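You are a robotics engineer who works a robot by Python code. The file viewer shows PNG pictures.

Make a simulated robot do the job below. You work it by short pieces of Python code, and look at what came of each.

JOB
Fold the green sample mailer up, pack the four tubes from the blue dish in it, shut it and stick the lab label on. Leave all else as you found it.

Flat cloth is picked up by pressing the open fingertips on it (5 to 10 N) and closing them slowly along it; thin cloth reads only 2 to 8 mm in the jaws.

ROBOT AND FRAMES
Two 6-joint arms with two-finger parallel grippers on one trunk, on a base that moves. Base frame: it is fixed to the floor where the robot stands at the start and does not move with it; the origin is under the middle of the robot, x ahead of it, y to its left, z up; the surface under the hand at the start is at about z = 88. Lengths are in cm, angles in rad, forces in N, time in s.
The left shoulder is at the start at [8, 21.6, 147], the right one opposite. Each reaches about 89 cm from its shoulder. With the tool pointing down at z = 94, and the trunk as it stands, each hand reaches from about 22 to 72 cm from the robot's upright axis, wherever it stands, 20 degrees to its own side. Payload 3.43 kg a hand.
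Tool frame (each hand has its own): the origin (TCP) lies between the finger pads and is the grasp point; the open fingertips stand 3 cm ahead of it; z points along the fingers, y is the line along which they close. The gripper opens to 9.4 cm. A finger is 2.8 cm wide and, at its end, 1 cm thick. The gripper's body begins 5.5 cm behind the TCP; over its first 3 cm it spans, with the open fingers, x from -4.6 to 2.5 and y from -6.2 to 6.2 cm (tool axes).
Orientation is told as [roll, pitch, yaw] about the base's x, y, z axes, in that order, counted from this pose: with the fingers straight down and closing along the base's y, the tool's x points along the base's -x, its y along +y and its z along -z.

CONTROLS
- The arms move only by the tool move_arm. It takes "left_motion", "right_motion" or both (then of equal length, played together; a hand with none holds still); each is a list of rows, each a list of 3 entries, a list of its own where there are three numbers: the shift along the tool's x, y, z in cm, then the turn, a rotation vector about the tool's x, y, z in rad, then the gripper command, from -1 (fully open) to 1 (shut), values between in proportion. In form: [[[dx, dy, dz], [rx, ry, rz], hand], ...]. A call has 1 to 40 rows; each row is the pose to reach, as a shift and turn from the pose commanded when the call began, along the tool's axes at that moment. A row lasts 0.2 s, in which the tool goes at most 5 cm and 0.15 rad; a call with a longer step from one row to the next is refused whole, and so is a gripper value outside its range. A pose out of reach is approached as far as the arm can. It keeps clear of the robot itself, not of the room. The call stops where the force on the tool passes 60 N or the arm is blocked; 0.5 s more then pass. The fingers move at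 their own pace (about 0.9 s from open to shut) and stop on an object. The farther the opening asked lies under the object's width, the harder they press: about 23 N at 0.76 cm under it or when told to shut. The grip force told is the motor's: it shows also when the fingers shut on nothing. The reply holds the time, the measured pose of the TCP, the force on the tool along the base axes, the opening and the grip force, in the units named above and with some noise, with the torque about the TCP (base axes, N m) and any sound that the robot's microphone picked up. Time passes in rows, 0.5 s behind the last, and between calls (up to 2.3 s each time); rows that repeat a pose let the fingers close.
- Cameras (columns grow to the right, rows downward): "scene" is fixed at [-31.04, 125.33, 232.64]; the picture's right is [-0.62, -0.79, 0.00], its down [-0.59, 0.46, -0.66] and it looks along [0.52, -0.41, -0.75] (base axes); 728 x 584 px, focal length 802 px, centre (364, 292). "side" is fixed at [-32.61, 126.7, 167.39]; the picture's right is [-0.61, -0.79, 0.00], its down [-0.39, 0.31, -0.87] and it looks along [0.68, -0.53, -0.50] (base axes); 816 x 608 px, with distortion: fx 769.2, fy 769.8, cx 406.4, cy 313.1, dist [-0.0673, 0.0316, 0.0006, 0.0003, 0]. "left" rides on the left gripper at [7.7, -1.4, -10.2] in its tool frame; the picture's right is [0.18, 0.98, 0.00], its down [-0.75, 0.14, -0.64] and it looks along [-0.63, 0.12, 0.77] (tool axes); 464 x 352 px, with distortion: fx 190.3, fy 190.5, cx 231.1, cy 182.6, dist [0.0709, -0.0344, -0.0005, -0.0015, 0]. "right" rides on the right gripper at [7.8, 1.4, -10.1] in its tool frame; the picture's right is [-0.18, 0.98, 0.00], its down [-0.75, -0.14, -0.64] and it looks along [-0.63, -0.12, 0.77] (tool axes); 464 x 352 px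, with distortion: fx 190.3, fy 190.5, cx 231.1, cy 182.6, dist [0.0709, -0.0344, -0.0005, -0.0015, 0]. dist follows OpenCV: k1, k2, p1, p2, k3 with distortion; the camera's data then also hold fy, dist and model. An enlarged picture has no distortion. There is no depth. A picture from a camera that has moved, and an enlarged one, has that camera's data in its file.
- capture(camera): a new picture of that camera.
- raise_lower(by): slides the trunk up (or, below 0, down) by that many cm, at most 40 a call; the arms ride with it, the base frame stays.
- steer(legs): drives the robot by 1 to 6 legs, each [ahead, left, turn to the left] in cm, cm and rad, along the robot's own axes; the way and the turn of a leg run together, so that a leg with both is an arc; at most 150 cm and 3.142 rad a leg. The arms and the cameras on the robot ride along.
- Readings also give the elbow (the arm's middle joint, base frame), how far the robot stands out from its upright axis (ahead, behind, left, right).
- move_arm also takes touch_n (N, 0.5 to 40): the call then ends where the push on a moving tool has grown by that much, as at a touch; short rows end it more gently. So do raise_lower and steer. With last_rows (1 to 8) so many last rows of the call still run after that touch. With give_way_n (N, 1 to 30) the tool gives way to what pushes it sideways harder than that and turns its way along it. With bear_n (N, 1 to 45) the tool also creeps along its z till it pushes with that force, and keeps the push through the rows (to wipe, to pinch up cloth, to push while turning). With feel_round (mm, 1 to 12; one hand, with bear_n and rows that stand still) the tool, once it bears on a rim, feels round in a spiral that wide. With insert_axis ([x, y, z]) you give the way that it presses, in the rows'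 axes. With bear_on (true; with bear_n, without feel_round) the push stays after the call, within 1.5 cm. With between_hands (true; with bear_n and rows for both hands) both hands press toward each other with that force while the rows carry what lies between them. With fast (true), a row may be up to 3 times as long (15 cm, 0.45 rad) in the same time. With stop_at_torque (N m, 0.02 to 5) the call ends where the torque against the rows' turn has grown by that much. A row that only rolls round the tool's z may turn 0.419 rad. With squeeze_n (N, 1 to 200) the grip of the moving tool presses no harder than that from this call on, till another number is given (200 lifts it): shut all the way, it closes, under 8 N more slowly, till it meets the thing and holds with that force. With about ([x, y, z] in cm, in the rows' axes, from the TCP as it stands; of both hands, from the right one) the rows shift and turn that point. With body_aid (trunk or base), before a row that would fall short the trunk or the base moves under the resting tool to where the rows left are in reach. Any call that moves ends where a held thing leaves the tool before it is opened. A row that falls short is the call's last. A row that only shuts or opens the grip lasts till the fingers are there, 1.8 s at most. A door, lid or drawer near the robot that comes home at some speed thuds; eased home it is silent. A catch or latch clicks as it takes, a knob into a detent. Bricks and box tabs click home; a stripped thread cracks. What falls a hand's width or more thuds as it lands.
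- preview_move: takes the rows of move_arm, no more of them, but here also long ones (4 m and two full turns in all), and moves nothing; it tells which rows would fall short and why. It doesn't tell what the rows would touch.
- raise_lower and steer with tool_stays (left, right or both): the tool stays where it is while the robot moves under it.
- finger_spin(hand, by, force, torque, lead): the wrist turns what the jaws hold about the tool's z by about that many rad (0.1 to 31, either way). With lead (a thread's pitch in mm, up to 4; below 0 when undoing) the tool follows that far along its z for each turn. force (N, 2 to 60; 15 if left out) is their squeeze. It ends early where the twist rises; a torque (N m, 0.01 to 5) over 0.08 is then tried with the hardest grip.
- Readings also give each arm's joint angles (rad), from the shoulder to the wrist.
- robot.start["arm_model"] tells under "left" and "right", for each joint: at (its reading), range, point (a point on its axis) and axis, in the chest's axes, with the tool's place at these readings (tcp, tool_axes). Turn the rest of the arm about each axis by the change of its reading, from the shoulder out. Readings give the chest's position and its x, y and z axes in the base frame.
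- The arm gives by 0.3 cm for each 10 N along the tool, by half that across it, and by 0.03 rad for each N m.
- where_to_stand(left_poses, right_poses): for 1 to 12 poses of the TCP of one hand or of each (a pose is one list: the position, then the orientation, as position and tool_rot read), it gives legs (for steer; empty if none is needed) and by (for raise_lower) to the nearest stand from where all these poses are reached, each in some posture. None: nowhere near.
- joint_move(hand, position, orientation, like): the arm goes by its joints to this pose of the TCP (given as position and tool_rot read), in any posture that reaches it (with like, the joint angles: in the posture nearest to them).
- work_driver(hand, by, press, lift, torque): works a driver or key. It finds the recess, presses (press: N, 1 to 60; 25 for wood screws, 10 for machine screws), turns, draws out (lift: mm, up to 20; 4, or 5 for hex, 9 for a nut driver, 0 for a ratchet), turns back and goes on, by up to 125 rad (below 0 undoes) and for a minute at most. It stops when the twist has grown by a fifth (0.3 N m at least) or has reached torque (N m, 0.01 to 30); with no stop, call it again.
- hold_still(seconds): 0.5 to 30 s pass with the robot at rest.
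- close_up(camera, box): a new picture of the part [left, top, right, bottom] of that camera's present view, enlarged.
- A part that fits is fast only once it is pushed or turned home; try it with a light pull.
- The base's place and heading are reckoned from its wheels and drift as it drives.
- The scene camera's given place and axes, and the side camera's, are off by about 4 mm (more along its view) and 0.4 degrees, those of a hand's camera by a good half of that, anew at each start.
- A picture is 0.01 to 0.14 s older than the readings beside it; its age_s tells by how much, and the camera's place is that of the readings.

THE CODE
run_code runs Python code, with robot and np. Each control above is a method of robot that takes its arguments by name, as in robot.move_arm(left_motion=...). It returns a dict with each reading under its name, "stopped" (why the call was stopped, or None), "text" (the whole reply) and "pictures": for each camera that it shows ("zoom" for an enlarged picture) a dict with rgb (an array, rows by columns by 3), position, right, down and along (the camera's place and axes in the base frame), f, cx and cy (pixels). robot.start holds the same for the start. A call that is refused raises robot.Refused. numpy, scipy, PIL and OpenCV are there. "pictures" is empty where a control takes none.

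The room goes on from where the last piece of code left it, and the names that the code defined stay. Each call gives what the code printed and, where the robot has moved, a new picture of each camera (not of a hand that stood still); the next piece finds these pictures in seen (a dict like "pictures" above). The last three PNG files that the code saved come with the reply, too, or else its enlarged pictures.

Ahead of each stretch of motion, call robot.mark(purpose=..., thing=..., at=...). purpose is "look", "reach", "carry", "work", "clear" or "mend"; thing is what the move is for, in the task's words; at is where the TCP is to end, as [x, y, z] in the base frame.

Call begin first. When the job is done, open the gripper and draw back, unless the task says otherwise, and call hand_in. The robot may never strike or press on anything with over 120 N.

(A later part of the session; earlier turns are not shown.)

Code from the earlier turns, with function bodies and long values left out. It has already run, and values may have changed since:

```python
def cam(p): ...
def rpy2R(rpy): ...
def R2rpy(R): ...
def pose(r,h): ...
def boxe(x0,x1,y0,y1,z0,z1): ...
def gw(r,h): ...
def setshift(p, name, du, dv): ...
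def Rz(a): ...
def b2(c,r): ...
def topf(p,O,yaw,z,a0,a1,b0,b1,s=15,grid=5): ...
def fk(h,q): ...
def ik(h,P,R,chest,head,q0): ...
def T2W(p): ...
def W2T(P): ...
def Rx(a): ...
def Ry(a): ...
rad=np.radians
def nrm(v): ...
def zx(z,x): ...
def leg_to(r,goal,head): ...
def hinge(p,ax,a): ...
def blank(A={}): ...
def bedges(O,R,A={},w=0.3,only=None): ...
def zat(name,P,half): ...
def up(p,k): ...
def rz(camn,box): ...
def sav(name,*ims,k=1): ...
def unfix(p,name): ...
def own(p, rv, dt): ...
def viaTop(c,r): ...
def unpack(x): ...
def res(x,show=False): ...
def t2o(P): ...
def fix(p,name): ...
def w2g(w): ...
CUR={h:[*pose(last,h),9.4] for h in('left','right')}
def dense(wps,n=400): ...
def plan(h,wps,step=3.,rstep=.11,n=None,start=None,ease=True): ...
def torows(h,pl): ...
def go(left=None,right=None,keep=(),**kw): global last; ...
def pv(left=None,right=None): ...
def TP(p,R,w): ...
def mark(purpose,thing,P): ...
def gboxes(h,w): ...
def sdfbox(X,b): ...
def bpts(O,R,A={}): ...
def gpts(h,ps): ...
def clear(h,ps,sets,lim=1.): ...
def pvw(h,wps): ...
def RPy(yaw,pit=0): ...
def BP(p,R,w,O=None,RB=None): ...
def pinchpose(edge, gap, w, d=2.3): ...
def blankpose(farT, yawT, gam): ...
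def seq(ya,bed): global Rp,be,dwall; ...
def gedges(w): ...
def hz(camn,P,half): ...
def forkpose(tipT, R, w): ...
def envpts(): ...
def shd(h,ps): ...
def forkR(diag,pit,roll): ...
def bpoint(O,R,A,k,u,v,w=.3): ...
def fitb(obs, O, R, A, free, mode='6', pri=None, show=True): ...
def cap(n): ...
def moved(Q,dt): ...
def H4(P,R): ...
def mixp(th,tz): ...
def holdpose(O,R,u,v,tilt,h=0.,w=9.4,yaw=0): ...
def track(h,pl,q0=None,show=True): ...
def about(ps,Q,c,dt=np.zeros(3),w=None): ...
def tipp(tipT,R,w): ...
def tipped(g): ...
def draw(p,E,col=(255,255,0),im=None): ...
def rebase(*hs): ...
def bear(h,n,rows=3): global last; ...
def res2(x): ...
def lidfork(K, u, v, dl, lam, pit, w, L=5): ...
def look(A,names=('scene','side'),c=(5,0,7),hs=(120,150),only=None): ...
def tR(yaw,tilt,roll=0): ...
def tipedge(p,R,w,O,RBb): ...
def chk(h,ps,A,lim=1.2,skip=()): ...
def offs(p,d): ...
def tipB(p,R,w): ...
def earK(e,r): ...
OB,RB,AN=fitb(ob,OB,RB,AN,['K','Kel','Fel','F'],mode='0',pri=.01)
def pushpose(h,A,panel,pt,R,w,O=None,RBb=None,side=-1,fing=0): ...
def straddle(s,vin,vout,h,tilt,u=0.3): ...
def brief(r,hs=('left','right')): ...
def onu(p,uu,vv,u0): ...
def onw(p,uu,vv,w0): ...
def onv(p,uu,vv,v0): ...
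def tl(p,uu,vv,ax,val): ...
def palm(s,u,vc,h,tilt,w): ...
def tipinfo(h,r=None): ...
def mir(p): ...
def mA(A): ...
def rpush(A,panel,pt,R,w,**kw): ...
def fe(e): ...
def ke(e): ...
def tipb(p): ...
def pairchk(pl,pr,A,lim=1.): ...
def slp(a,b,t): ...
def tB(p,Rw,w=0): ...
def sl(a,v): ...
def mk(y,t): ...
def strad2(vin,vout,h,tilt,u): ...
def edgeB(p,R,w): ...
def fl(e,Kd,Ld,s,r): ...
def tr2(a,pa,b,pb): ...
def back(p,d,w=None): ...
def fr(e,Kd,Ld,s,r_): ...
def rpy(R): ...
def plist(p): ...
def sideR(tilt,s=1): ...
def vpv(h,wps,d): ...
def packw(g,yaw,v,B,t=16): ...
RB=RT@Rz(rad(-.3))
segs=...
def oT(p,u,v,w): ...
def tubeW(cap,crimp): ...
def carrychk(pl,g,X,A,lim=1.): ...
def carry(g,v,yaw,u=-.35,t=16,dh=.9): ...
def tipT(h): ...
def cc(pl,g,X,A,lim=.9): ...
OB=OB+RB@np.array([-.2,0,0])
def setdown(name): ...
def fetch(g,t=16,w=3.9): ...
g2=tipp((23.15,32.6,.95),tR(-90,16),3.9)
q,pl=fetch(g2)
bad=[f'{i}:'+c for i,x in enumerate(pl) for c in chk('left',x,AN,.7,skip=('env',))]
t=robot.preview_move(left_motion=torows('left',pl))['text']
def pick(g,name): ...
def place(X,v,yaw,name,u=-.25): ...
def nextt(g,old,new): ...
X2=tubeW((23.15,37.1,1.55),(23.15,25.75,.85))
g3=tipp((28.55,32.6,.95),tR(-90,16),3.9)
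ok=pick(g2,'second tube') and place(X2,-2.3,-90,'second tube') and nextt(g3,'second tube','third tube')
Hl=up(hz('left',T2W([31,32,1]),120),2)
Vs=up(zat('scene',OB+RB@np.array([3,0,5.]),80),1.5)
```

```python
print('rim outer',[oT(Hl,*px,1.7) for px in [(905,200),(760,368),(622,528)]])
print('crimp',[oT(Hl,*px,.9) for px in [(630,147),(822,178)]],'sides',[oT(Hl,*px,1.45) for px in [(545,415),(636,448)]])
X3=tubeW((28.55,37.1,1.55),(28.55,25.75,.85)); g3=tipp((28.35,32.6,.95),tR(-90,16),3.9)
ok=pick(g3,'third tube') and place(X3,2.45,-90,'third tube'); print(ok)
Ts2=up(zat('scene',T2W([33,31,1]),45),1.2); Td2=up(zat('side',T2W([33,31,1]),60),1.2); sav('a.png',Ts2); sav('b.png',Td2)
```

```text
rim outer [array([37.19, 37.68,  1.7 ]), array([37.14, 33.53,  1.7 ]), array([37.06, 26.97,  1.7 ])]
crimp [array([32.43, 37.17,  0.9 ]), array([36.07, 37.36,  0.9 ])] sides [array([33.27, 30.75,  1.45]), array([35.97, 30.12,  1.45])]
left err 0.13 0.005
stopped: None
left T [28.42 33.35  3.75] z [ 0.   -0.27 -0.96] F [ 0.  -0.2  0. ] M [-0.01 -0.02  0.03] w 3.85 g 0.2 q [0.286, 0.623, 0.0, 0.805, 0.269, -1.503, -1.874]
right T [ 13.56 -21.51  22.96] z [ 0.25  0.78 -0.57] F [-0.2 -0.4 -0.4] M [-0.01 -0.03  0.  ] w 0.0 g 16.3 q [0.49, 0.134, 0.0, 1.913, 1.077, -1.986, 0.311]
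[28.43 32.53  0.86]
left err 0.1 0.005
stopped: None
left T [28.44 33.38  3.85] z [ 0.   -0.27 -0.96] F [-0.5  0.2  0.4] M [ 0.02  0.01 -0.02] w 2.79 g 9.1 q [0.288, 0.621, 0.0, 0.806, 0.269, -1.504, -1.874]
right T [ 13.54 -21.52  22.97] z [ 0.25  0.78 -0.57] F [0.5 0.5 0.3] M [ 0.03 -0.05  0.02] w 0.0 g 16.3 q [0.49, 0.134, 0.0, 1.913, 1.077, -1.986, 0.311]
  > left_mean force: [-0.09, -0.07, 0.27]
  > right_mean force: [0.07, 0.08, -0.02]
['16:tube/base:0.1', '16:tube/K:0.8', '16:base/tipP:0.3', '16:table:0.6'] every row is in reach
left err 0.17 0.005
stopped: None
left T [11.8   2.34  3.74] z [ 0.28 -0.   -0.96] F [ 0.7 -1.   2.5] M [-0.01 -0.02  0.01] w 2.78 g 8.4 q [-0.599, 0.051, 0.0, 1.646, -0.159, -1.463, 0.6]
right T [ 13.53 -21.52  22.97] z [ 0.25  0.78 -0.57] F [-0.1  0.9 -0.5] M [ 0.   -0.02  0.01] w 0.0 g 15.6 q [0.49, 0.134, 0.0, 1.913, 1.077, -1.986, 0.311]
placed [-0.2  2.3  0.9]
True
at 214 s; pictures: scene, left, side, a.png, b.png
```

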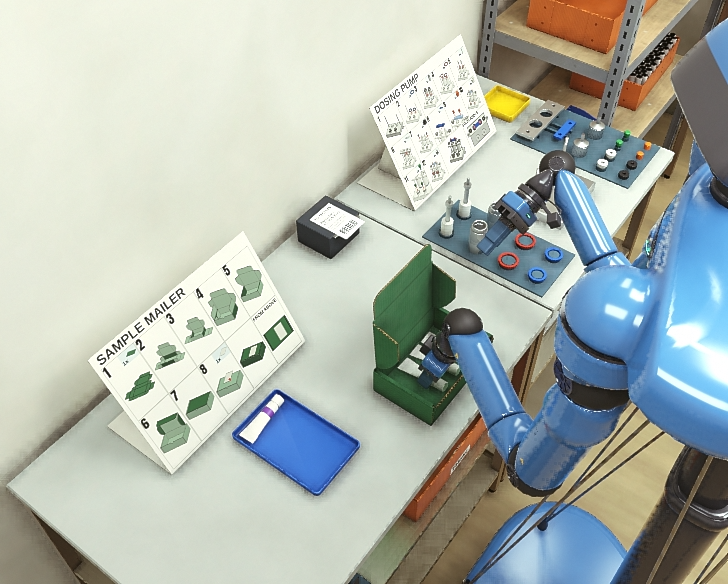

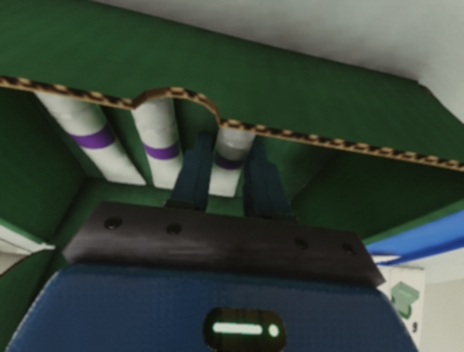

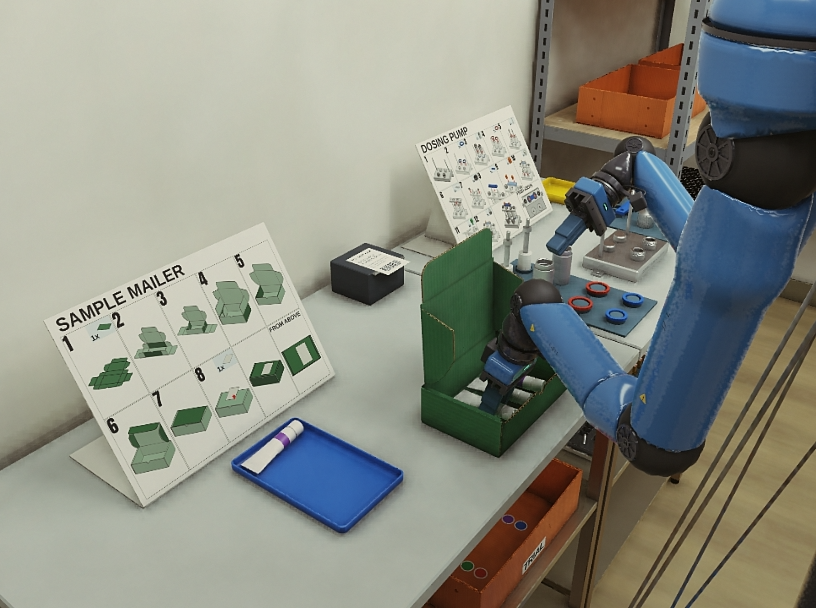

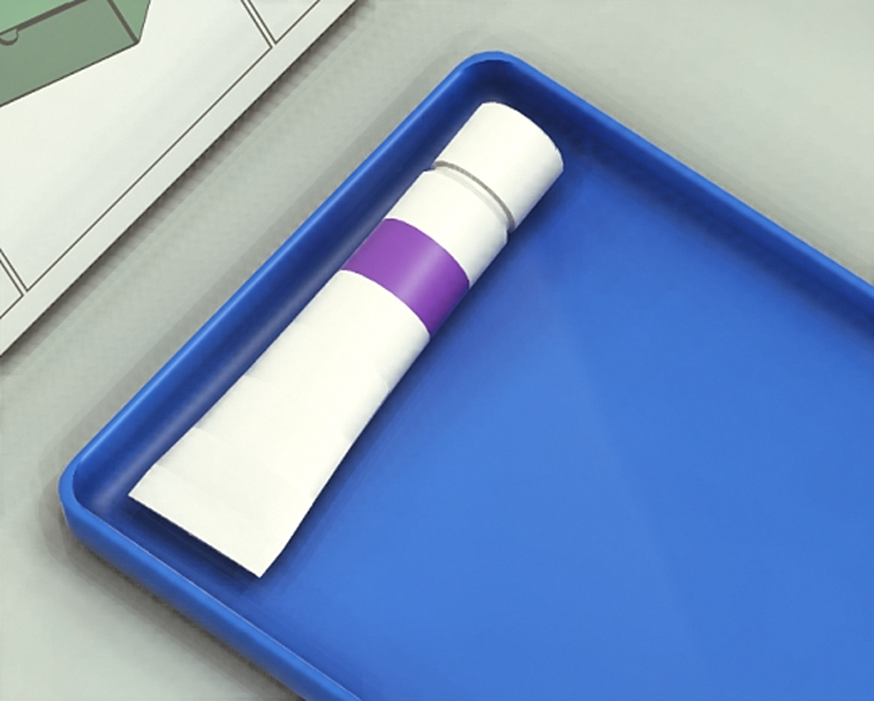

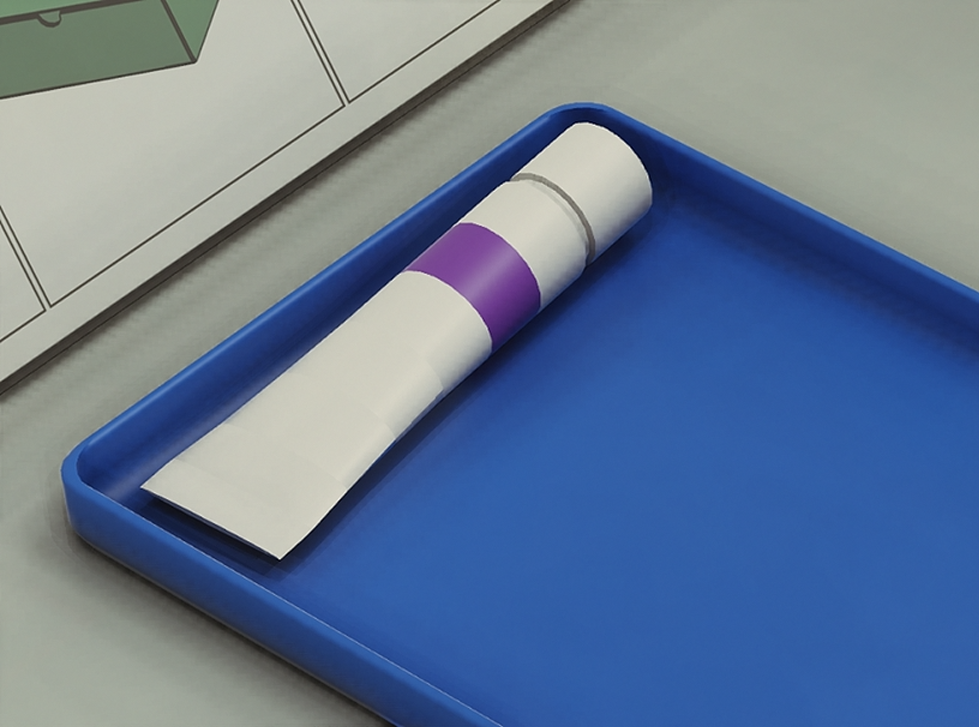

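```python
g4=tipp((34.15,30.45,.95),tR(90,16),3.3); DZ=6.5
q=tuple(CUR['left'][:2])+(3.4,); b=tipb(q)
W=[tipB((b[0]-.6,b[1],5.2),tR(0,16),3.4),tipB((-2.4,6,9.2),tR(2,18),3.4),tipB((-2,14,10),tR(12,19),3.3),tipB((7,24.5,10.4),tR(42,19),3.3),(g4[0]+np.array([0,0,2.9+DZ]),g4[1],3.3)]
pl=plan('left',W,step=4.,rstep=.14,start=q)
print([f'{i}:'+c for i,x in enumerate(pl) for c in chk('left',x,AN,1.2)],len(pl)); print(robot.preview_move(left_motion=torows('left',pl))['text'])
X4=tubeW((34.15,25.9,1.55),(34.15,37.3,.85))
C4=[(g4[0]+np.array([0,0,3.2]),g4[1],0),tipB((7,25,7.5),tR(45,18),0),tipB((-3.5,17,9.6),tR(10,19),0),tipB((-4.2,10.5,9.6),tR(1,18),0),tipB((-2.2,7.3,8),tR(0,17),0),tipB((-.7,7,4.8),tR(0,16),0),tipB((-.25,7,.92),tR(0,16),0)]
p4=plan('left',C4,step=3.8,rstep=.135,start=g4[:2]+(0,)); print(cc(p4,g4,X4,AN,1.2),len(p4))
print(vpv('left',[pl[-1][:0] or (pl[-1][0]-np.array([0,0,DZ]),)+pl[-1][1:],g4]+p4,(0,0,-DZ)), shd('left',(g4[0]+np.array([0,0,DZ]),)+g4[1:]))
```

```text
[] 16
every row is in reach
['14:tube/F:0.8', '16:tube/base:1.0', '16:tube/K:0.9', '17:tube/base:-0.1', '17:tube/K:0.7', '17:base/tipM:0.3', '17:Ol/body:1.1', '17:Sl/body:1.1', '17:Il/body:1.1', '17:table:0.5'] 18
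every row is in reach 65.98697947900047
at 214 s; pictures: scene, side
```

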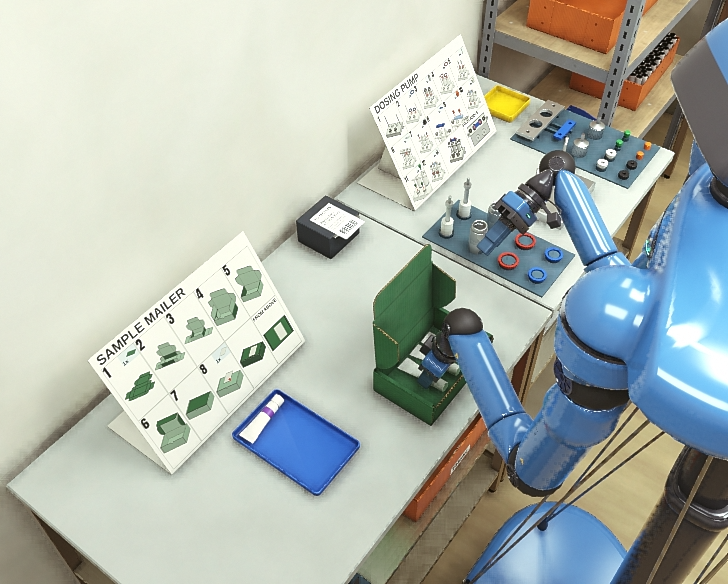

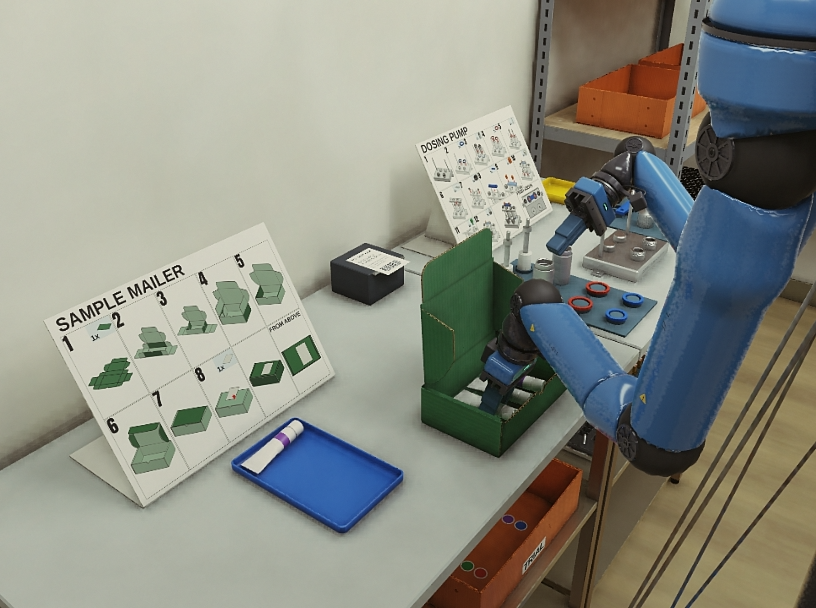

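```python
mark('clear','third tube',q[0]); go(left=[q])
mark('reach','fourth tube',g4[0]); r=go(left=pl)
r=robot.raise_lower(by=-DZ); last=r; brief(r); rebase('left','right'); chest=np.array(r['chest position']); print(tipT('left'))
Hl=up(hz('left',T2W([35,30.5,1]),75),2); sav('a.png',draw(Hl,segs,(255,0,0)))
Vs=up(zat('scene',OB+RB@np.array([3,0,5.]),80),1.5); sav('c.png',Vs)
```

```text
left err 0.19 0.002
stopped: None
left T [11.65  2.43  3.66] z [ 0.28 -0.   -0.96] F [0.1 1.1 0.4] M [0.03 0.01 0.  ] w 3.59 g 0.3 q [-0.599, 0.049, 0.0, 1.648, -0.161, -1.463, 0.6]
right T [ 13.53 -21.51  22.97] z [ 0.25  0.78 -0.57] F [ 0.8 -0.6  0.7] M [-0.03  0.02  0.  ] w 0.0 g 15.5 q [0.49, 0.134, 0.0, 1.913, 1.077, -1.986, 0.311]
  > left_mean force: [0.19, -0.23, 2.08]
  > right_mean force: [0.2, -0.03, -0.01]
left err 0.31 0.007
stopped: None
left T [34.01 29.87 13.12] z [-0.    0.28 -0.96] F [ 0.1 -0.5  0.7] M [-0.01  0.    0.02] w 3.39 g 0.0 q [0.014, 0.726, 0.0, 0.911, -0.286, -1.639, 1.552]
right T [ 13.56 -21.51  22.96] z [ 0.25  0.78 -0.57] F [-0.3  1.  -0.5] M [ 0.02 -0.02  0.01] w 0.0 g 15.7 q [0.49, 0.134, 0.0, 1.913, 1.077, -1.986, 0.311]
stopped: None
left T [34.11 29.92  6.65] z [-0.    0.28 -0.96] F [ 0.6 -0.1 -0.1] M [ 0.02 -0.02  0.03] w 3.39 g 0.1 q [0.014, 0.724, 0.0, 0.915, -0.284, -1.639, 1.548]
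right T [ 13.75 -21.51  16.64] z [ 0.25  0.78 -0.57] F [-1.   0.1 -0.3] M [0.04 0.01 0.01] w 0.0 g 15.8 q [0.49, 0.134, 0.0, 1.913, 1.077, -1.986, 0.312]
[34.11 30.76  3.77]
at 220 s; pictures: scene, right, left, side, a.png, c.png
```

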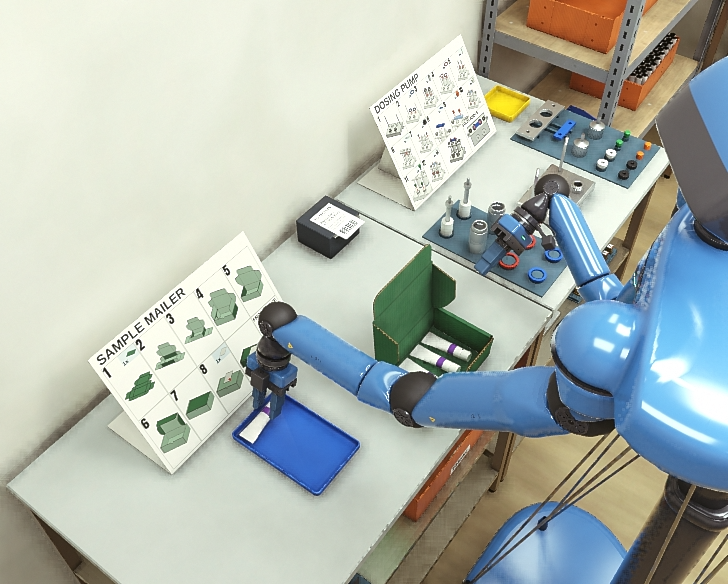

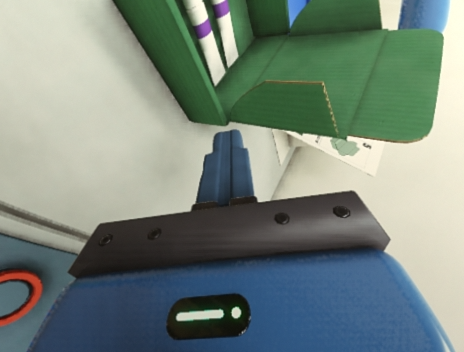

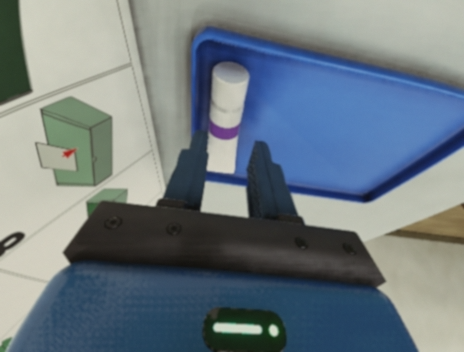

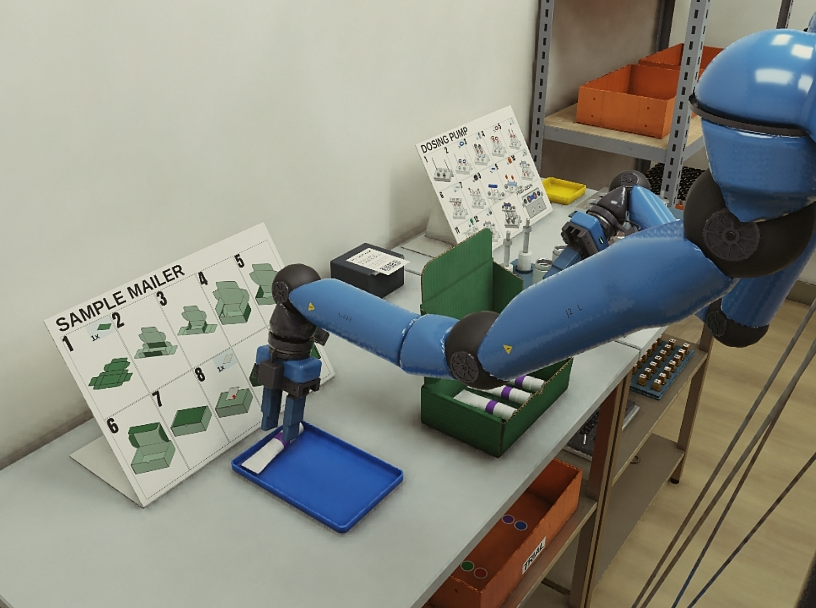

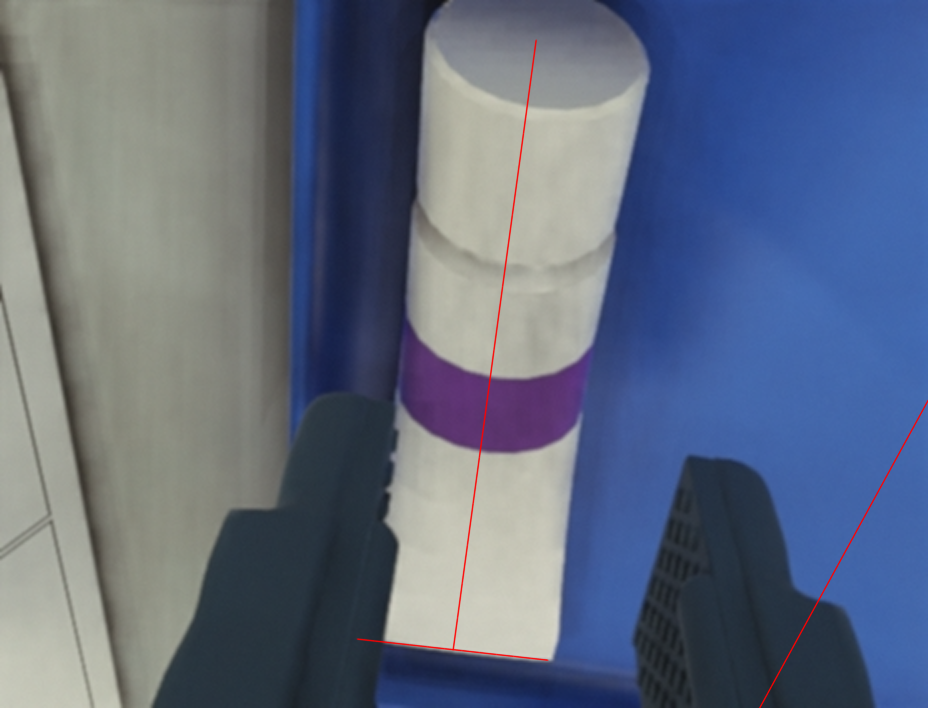

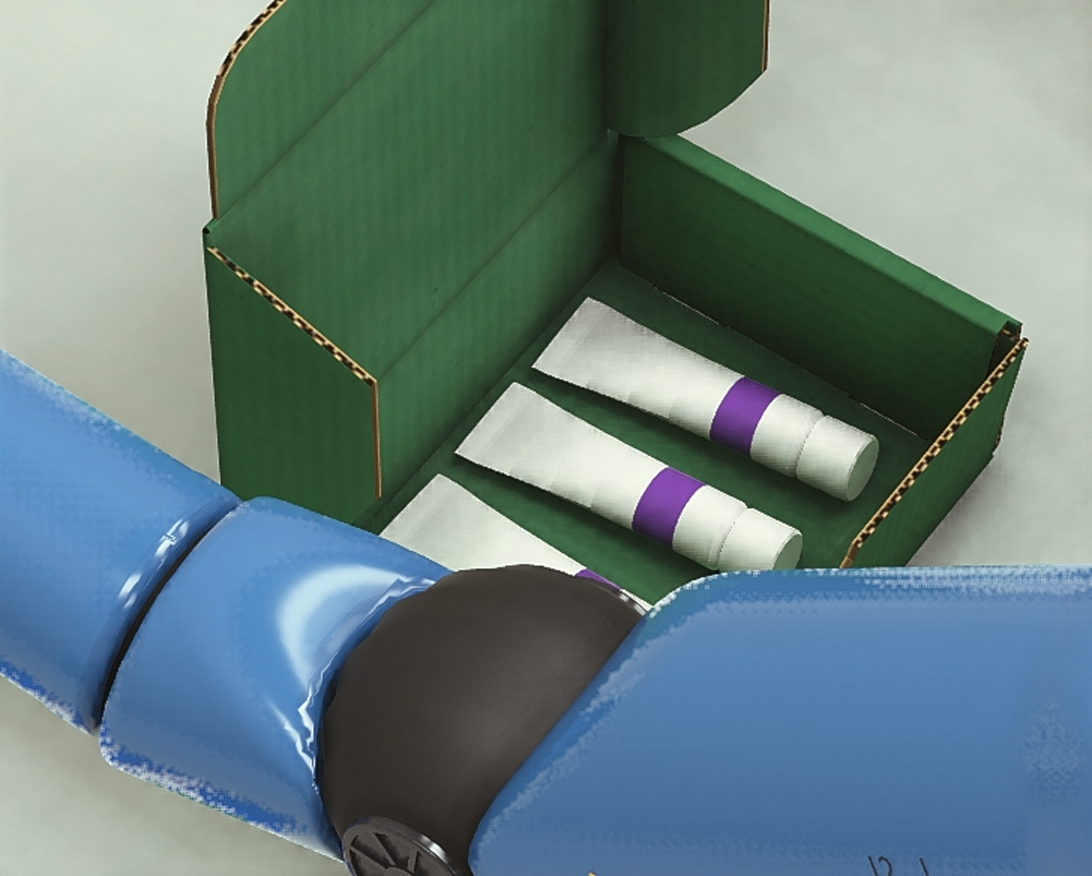

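```python
print('cam',W2T(np.array(Hl['position'])).round(2))
print('rim outer/inner',[oT(Hl,*px,1.4) for px in [(291,300),(306,300),(296,50),(314,50)]],'tube',[oT(Hl,*px,1.5) for px in [(403,350),(588,378),(392,470),(575,480)]])
print('finger faces',[oT(Hl,*px,3.4) for px in [(393,402),(690,457)]])
```

```text
cam [35.4  19.63 14.15]
rim outer/inner [array([37.27, 29.81,  1.4 ]), array([37.08, 29.77,  1.4 ]), array([37.25, 26.62,  1.4 ]), array([37.07, 26.58,  1.4 ])] tube [array([35.79, 30.2 ,  1.5 ]), array([33.32, 30.13,  1.5 ]), array([35.76, 32.41,  1.5 ]), array([33.1 , 32.01,  1.5 ])]
finger faces [array([35.78, 29.39,  3.4 ]), array([32.16, 29.47,  3.4 ])]
at 220 s; pictures: none, as the robot has not moved
```

```python
g4=tipp((34.12,30.4,.95),tR(90,16),3.3)
ok=pick(g4,'fourth tube'); print(ok)
if ok:
    gm=tuple(CUR['left']); gh=tipT('left')[2]
    C4=[(gm[0]+np.array([0,0,3.2]),gm[1],0),tipB((7,25,7.5),tR(45,18),0),tipB((-3.5,17,9.7),tR(10,19),0),tipB((-4.,10.5,9.8),tR(1,18),0),tipB((-1.9,7.3,8.2),tR(0,17),0),tipB((-.7,7,4.8),tR(0,16),0),tipB((-.3,6.95,gh),tR(0,16),0)]
    p4=plan('left',C4,step=3.8,rstep=.135); print(cc(p4,gm,X4,AN,1.)); t=robot.preview_move(left_motion=torows('left',p4))['text']; print(t)
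sav('a.png',up(cap('left'),2))
```

```text
left err 0.09 0.004
stopped: None
left T [34.08 29.64  3.89] z [ 0.    0.27 -0.96] F [-0.1  0.7 -0.2] M [ 0.   -0.02 -0.03] w 3.39 g 0.1 q [0.01, 0.73, 0.0, 0.82, -0.278, -1.55, 1.578]
right T [ 13.76 -21.51  16.61] z [ 0.25  0.78 -0.57] F [ 0.4  0.9 -0.5] M [ 0.01 -0.01 -0.02] w 0.0 g 16.1 q [0.49, 0.134, 0.0, 1.913, 1.077, -1.986, 0.311]
[34.09 30.46  1.  ]
left err 0.05 0.004
stopped: None
left T [34.13 29.62  3.84] z [ 0.    0.27 -0.96] F [ 0.3 -0.1 -0.2] M [ 0.03 -0.01  0.02] w 2.79 g 8.5 q [0.01, 0.735, 0.0, 0.812, -0.278, -1.546, 1.58]
right T [ 13.76 -21.51  16.61] z [ 0.25  0.78 -0.57] F [ 0.2 -0.3 -0.2] M [ 0.03 -0.01 -0.01] w 0.0 g 15.6 q [0.49, 0.134, 0.0, 1.913, 1.077, -1.986, 0.311]
  > left_mean force: [-0.23, 0.12, 0.13]
  > right_mean force: [-0.14, -0.05, 0.03]
True
['16:tube/K:0.9', '17:tube/base:-0.1', '17:tube/K:0.8', '17:base/tipM:0.3', '17:table:0.6']
every row is in reach
at 222 s; pictures: scene, left, side, a.png
```

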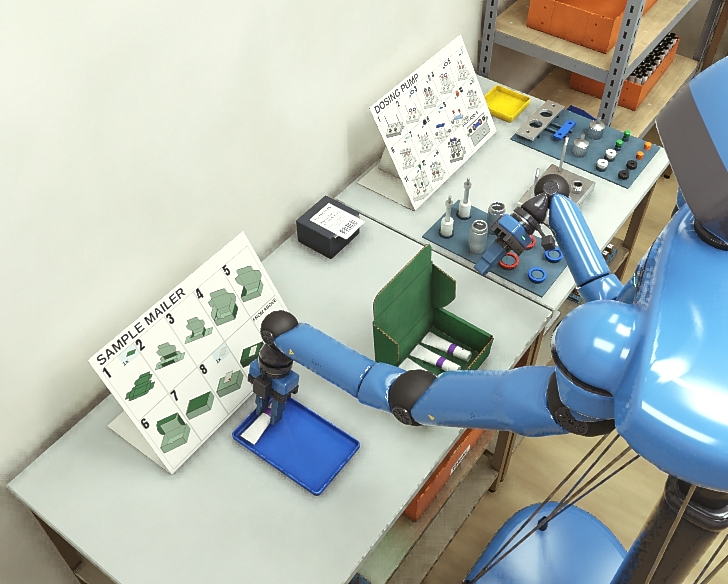

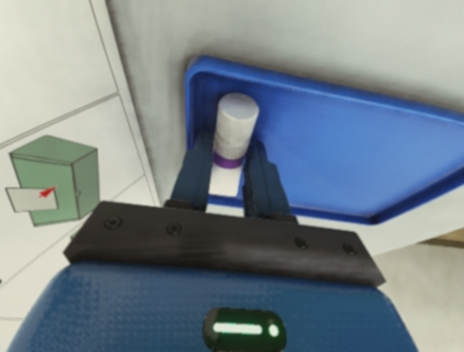

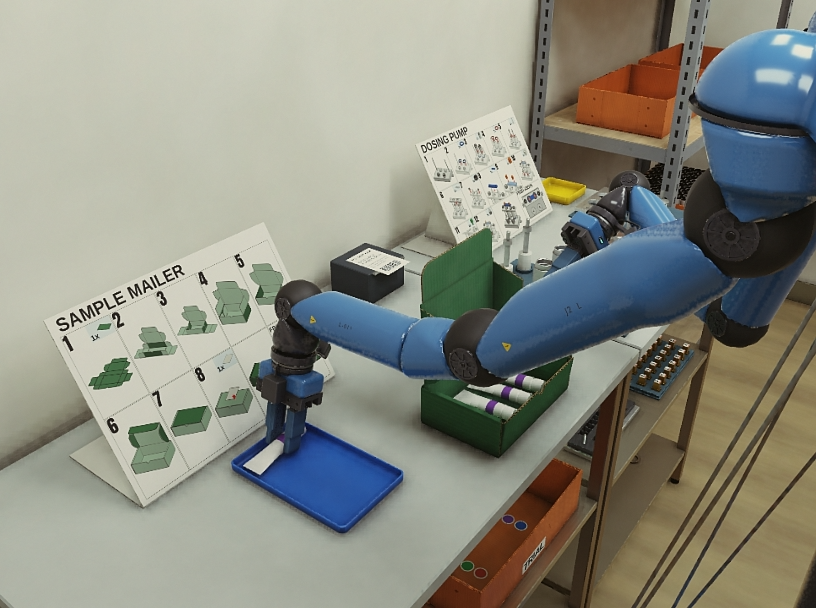

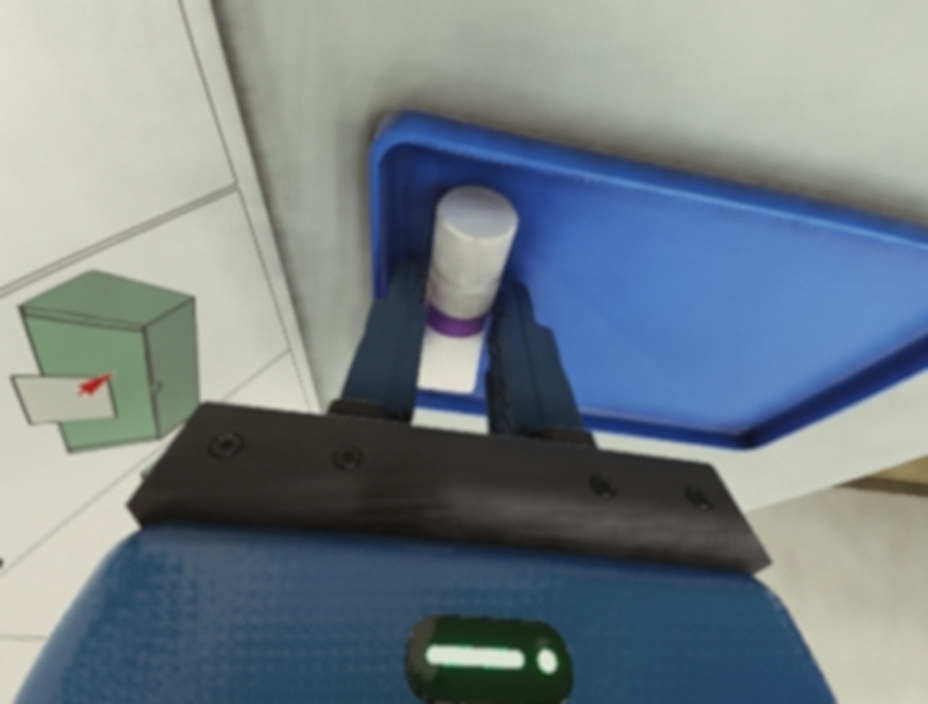

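```python
mark('carry','fourth tube',C4[-1][0]); r=go(left=p4); rebase('left'); print(tipb(CUR['left']))
S=robot.close_up(camera='scene',box=[135,280,320,475])['pictures']['zoom']; sav('a.png',up(S,1.6))
S=robot.close_up(camera='side',box=[110,300,340,500])['pictures']['zoom']; sav('b.png',up(S,1.5))
p=up(cap('left'),2); sav('c.png',draw(p,bedges(OB,RB,AN,w=.15),(255,0,0)))
```

```text
left err 0.09 0.004
stopped: None
left T [11.78  6.92  3.87] z [ 0.27 -0.   -0.96] F [ 0.6  1.1 -0.4] M [-0.03 -0.    0.  ] w 2.79 g 8.4 q [-0.492, 0.009, 0.0, 1.906, -0.129, -1.669, 0.468]
right T [ 13.76 -21.53  16.6 ] z [ 0.25  0.78 -0.57] F [0.1 1.  0.2] M [ 0.01 -0.   -0.01] w 0.0 g 15.9 q [0.49, 0.134, 0.0, 1.913, 1.077, -1.986, 0.311]
[-0.2  6.9  1. ]
at 226 s; pictures: scene, left, side, a.png, b.png, c.png
```

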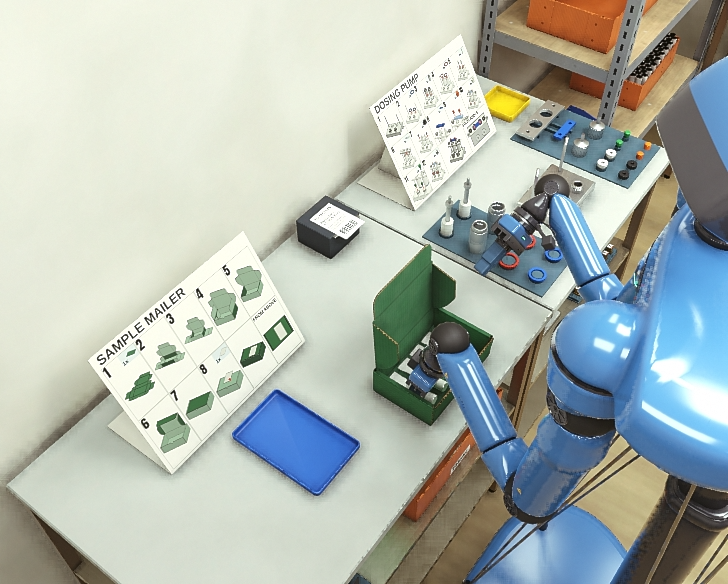

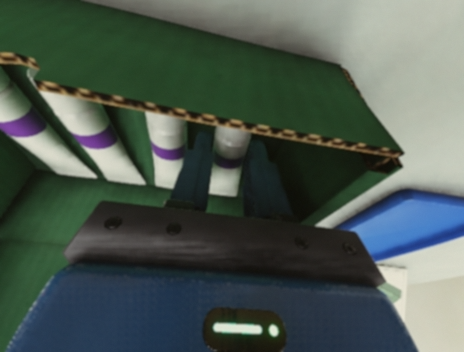

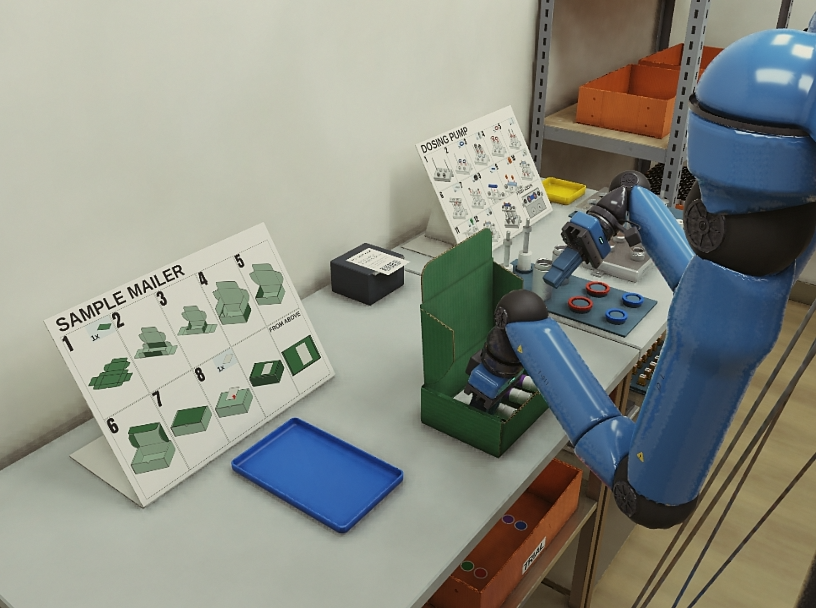

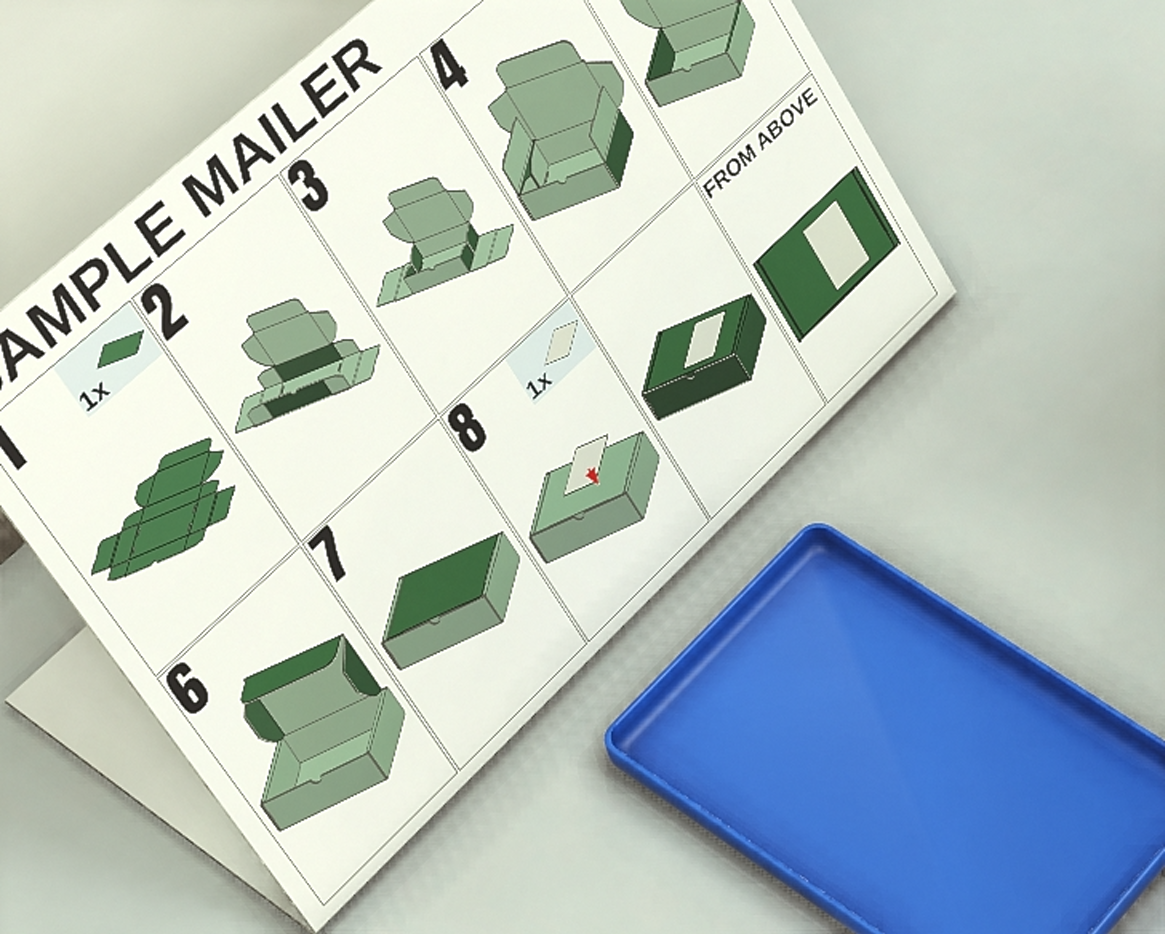

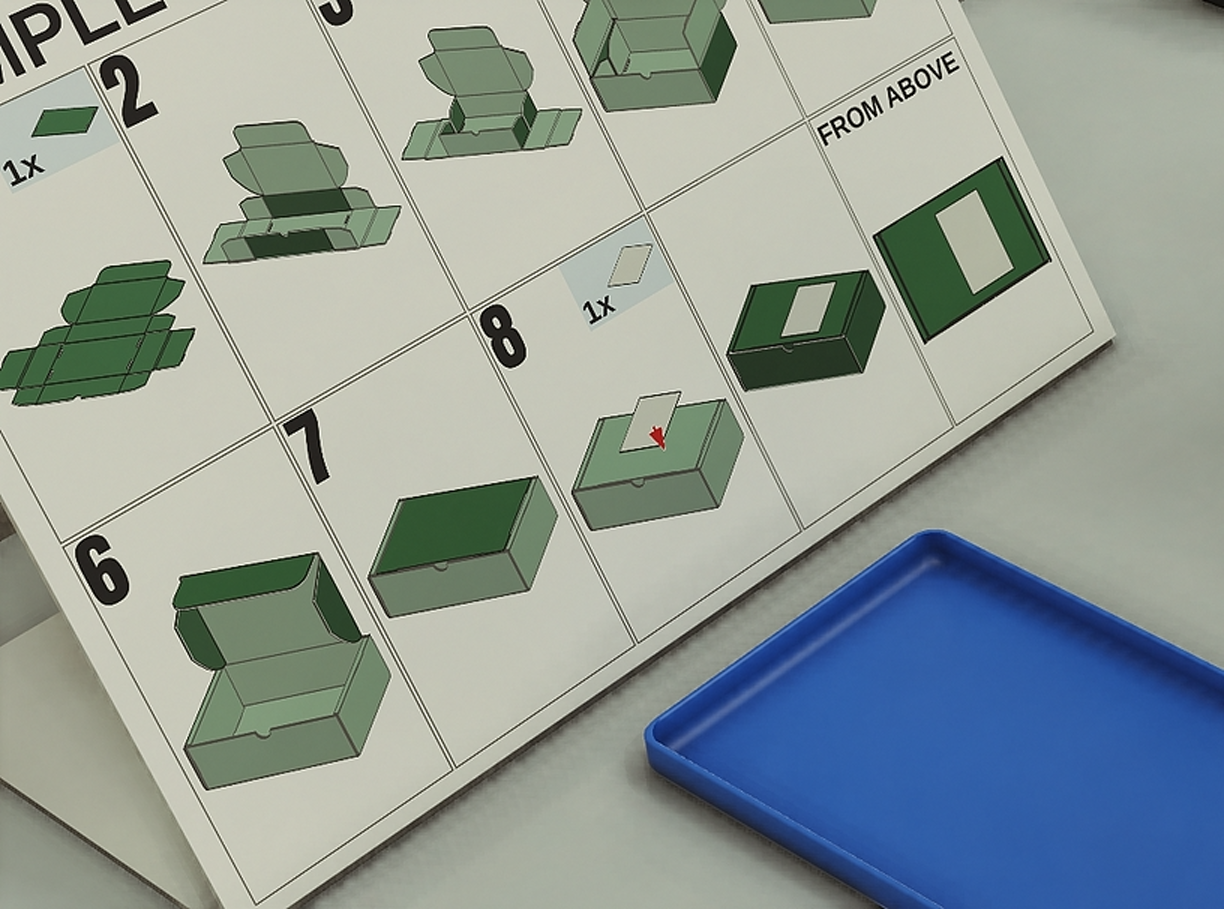

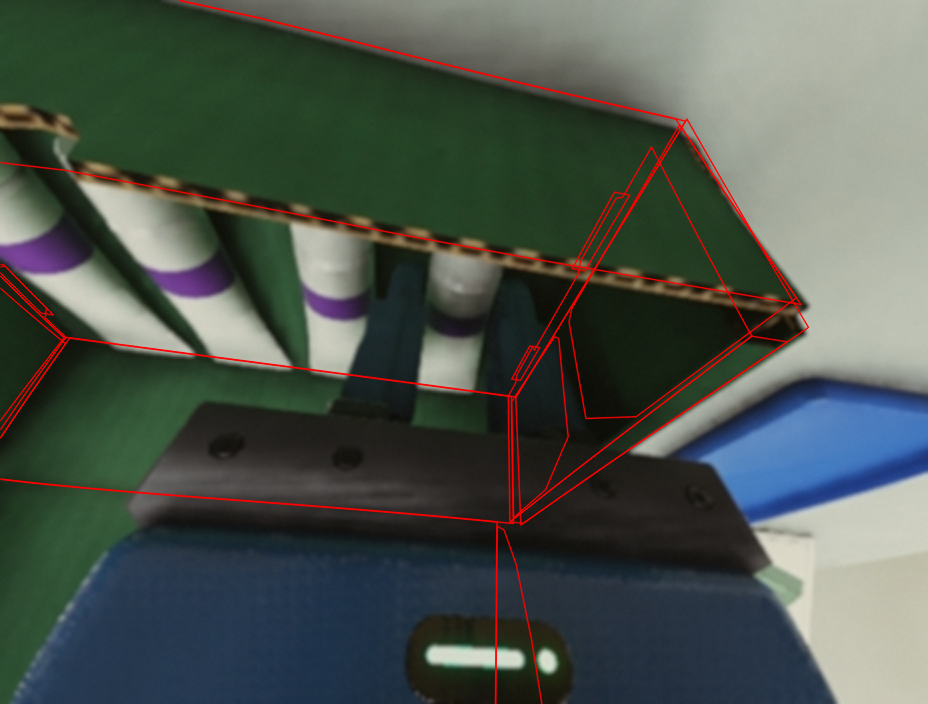

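```python
OB=OB+RB@np.array([.12,0,0])
VT=-3.
def LA(phi,th,K=87.3): return {**AN,'K':K,'L':180-phi-K,'T':th}
def tpt(phi,th,r,side,K=87.3):
    H=np.array([7.45+6.91*np.cos(rad(K)),.15+6.91*np.sin(rad(K))]); C=H+14.44*np.array([-np.cos(rad(phi)),np.sin(rad(phi))]); ps=rad(180-phi+th)
    return C+r*np.array([np.cos(ps),np.sin(ps)])+side*np.array([np.sin(ps),-np.cos(ps)])
def jaw(pt,tau,w,which,v=None,cmd=None):
    R=sideR(tau,1); n=np.array([np.cos(rad(tau)),0,np.sin(rad(tau))]); P=np.array([pt[0],VT if v is None else v,pt[1]])-which*n*w/2-3*R[:,2]
    return (OB+RB@P,RB@R,w if cmd is None else cmd)
# holder
Rh=Ry(-rad(20))@tR(-90,18)
def holdrim(dh,u=-1.): return (OB+RB@(np.array([u,11.7,7.3+dh])-Rh@np.array([-.8,0,3])-np.array([0,0,-.22])),RB@Rh,0)
for phi,th in [(93,0),(70,90),(50,97),(30,100),(15,100),(0,90)]: print(phi,chk('left',holdrim(0),LA(phi,th),1.))
q=tuple(CUR['left'][:2])+(3.3,); b=tipb(q); Ra=q[1]; Rk=RB@Rh
LW=[tipB((b[0]-.7,b[1]-.1,5.2),tR(0,17),3.3),tB((-2.2,8,9.4),slp(Ra,Rk,.2),2.5),tB((-2,11.3,10),slp(Ra,Rk,.6),.5),holdrim(1.6),holdrim(.5)]
pl=plan('left',LW,step=3.4,rstep=.14,start=q)
print([f'{i}:'+c for i,x in enumerate(pl) for c in chk('left',x,AN,.9)],len(pl)); print(robot.preview_move(left_motion=torows('left',pl))['text'][:200])
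fa=jaw(tpt(93.3,0,3.1,-.75),42,4.2,-1); print(tipb(fa),chk('right',fa,AN,1.))
FK=[(93.3,0,42,4.2),(93,14,46,2.6),(93,32,52,1.6),(93,52,62,.9),(93,70,72,.6)]
FW=[jaw(tpt(p_,th,3.1,-.3),ta,w,-1) for p_,th,ta,w in FK[1:]]
for a,x in zip(FK[1:],FW): print(a,tipb(x),chk('right',x,LA(*a[:2]),1.))
DK=[(91,78,68,87.5),(82,90,66,90),(65,96,62,90),(48,99,60,89),(32,101,58,88),(19,102,58,88)]
DW=[jaw(tpt(p_,th,3.3,.2,K),ta,4.5,1) for p_,th,ta,K in DK]
for a,x in zip(DK,DW): print(a,tipb(x),tpt(a[0],a[1],6.33,.15,a[3]).round(1),chk('right',x,LA(a[0],a[1],a[3]),1.))
Ra=CUR['right'][1]; Rk=fa[1]
RW=[tB((-.5,-17,20.5),slp(Ra,Rk,.3),1),tB((1,-9.5,28),slp(Ra,Rk,.78),3.5),back(fa,4.6),fa]
pr=plan('right',RW,step=3.8,rstep=.135); print([f'{i}:'+c for i,x in enumerate(pr) for c in chk('right',x,AN,1.3)],len(pr))
print(robot.preview_move(right_motion=torows('right',pr+FW+DW))['text'][:250])
```

```text
93 ['Fel/tipM:0.9', 'Ol/tipM:-0.0', 'Sl/tipM:-0.0', 'Il/tipM:0.1']
70 ['Fel/tipM:0.9', 'Ol/tipM:-0.0', 'Sl/tipM:-0.0', 'Il/tipM:0.1']
50 ['L/motor:0.9', 'Fel/tipM:0.9', 'Dl/tipP:0.6', 'Ol/tipM:-0.0', 'Sl/tipM:-0.0', 'Il/tipM:0.1']
30 ['Fel/tipM:0.9', 'Dl/tipP:0.5', 'Ol/tipM:-0.0', 'Sl/tipM:-0.0', 'Il/tipM:0.1']
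15 ['L/tipP:0.9', 'Fel/tipM:0.9', 'Dl/tipP:0.5', 'Ol/tipM:-0.0', 'Sl/tipM:-0.0', 'Il/tipM:0.1']
0 ['L/tipM:0.6', 'Fel/tipM:0.9', 'Dl/tipM:0.6', 'Ol/tipM:-0.0', 'Sl/tipM:-0.0', 'Il/tipM:0.1']
['0:Sl/finP:0.9', '0:Il/finP:0.9', '14:Ol/tipM:0.4', '14:Sl/tipM:0.4', '14:Il/tipM:0.6'] 15
every row is in reach
[ 9.6 -3.  26. ] ['T/tipM:0.6']
(93, 14, 46, 2.6) [ 8.5 -3.  25.4] ['T/tipM:0.2']
(93, 32, 52, 1.6) [ 7.3 -3.  24.7] ['T/finP:-0.1']
(93, 52, 62, 0.9) [ 6.2 -3.  23.7] ['T/finP:-0.3']
(93, 70, 72, 0.6) [ 5.7 -3.  22.7] ['T/finP:-0.1', 'other/camarm:-0.1']
(91, 78, 68, 87.5) [ 4.  -3.  20.3] [ 1.9 23.1] ['T/tipP:0.1', 'other/camarm:-0.6']
(82, 90, 66, 90) [ 1.2 -3.  19. ] [-0.8 20.6] ['T/tipP:0.2', 'other/cam:-1.2']
(65, 96, 62, 90) [-2.6 -3.  16.6] [-4.2 17. ] ['T/tipP:0.2']
(48, 99, 60, 89) [-5.4 -3.  13.4] [-6.2 13. ] ['T/tipP:0.1']
(32, 101, 58, 88) [-7.1 -3.   9.8] [-7.   8.9] ['F/tipM:0.8', 'T/tipP:-0.1']
(19, 102, 58, 88) [-7.8 -3.   6.6] [-6.9  5.5] ['T/tipP:-0.2']
['12:T/tipM:0.6'] 13
right hand would fall short: row 6, 7, 8, 9, 10, 18, 19, 20, 21, 22, 23 (row 6: joint 3 at its end (1 is at the shoulder); short by 0.5 cm and 0.017 rad; another posture of the arm reaches the last pose; with body_aid the robot looks for a place from
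at 226 s; pictures: scene, side
```

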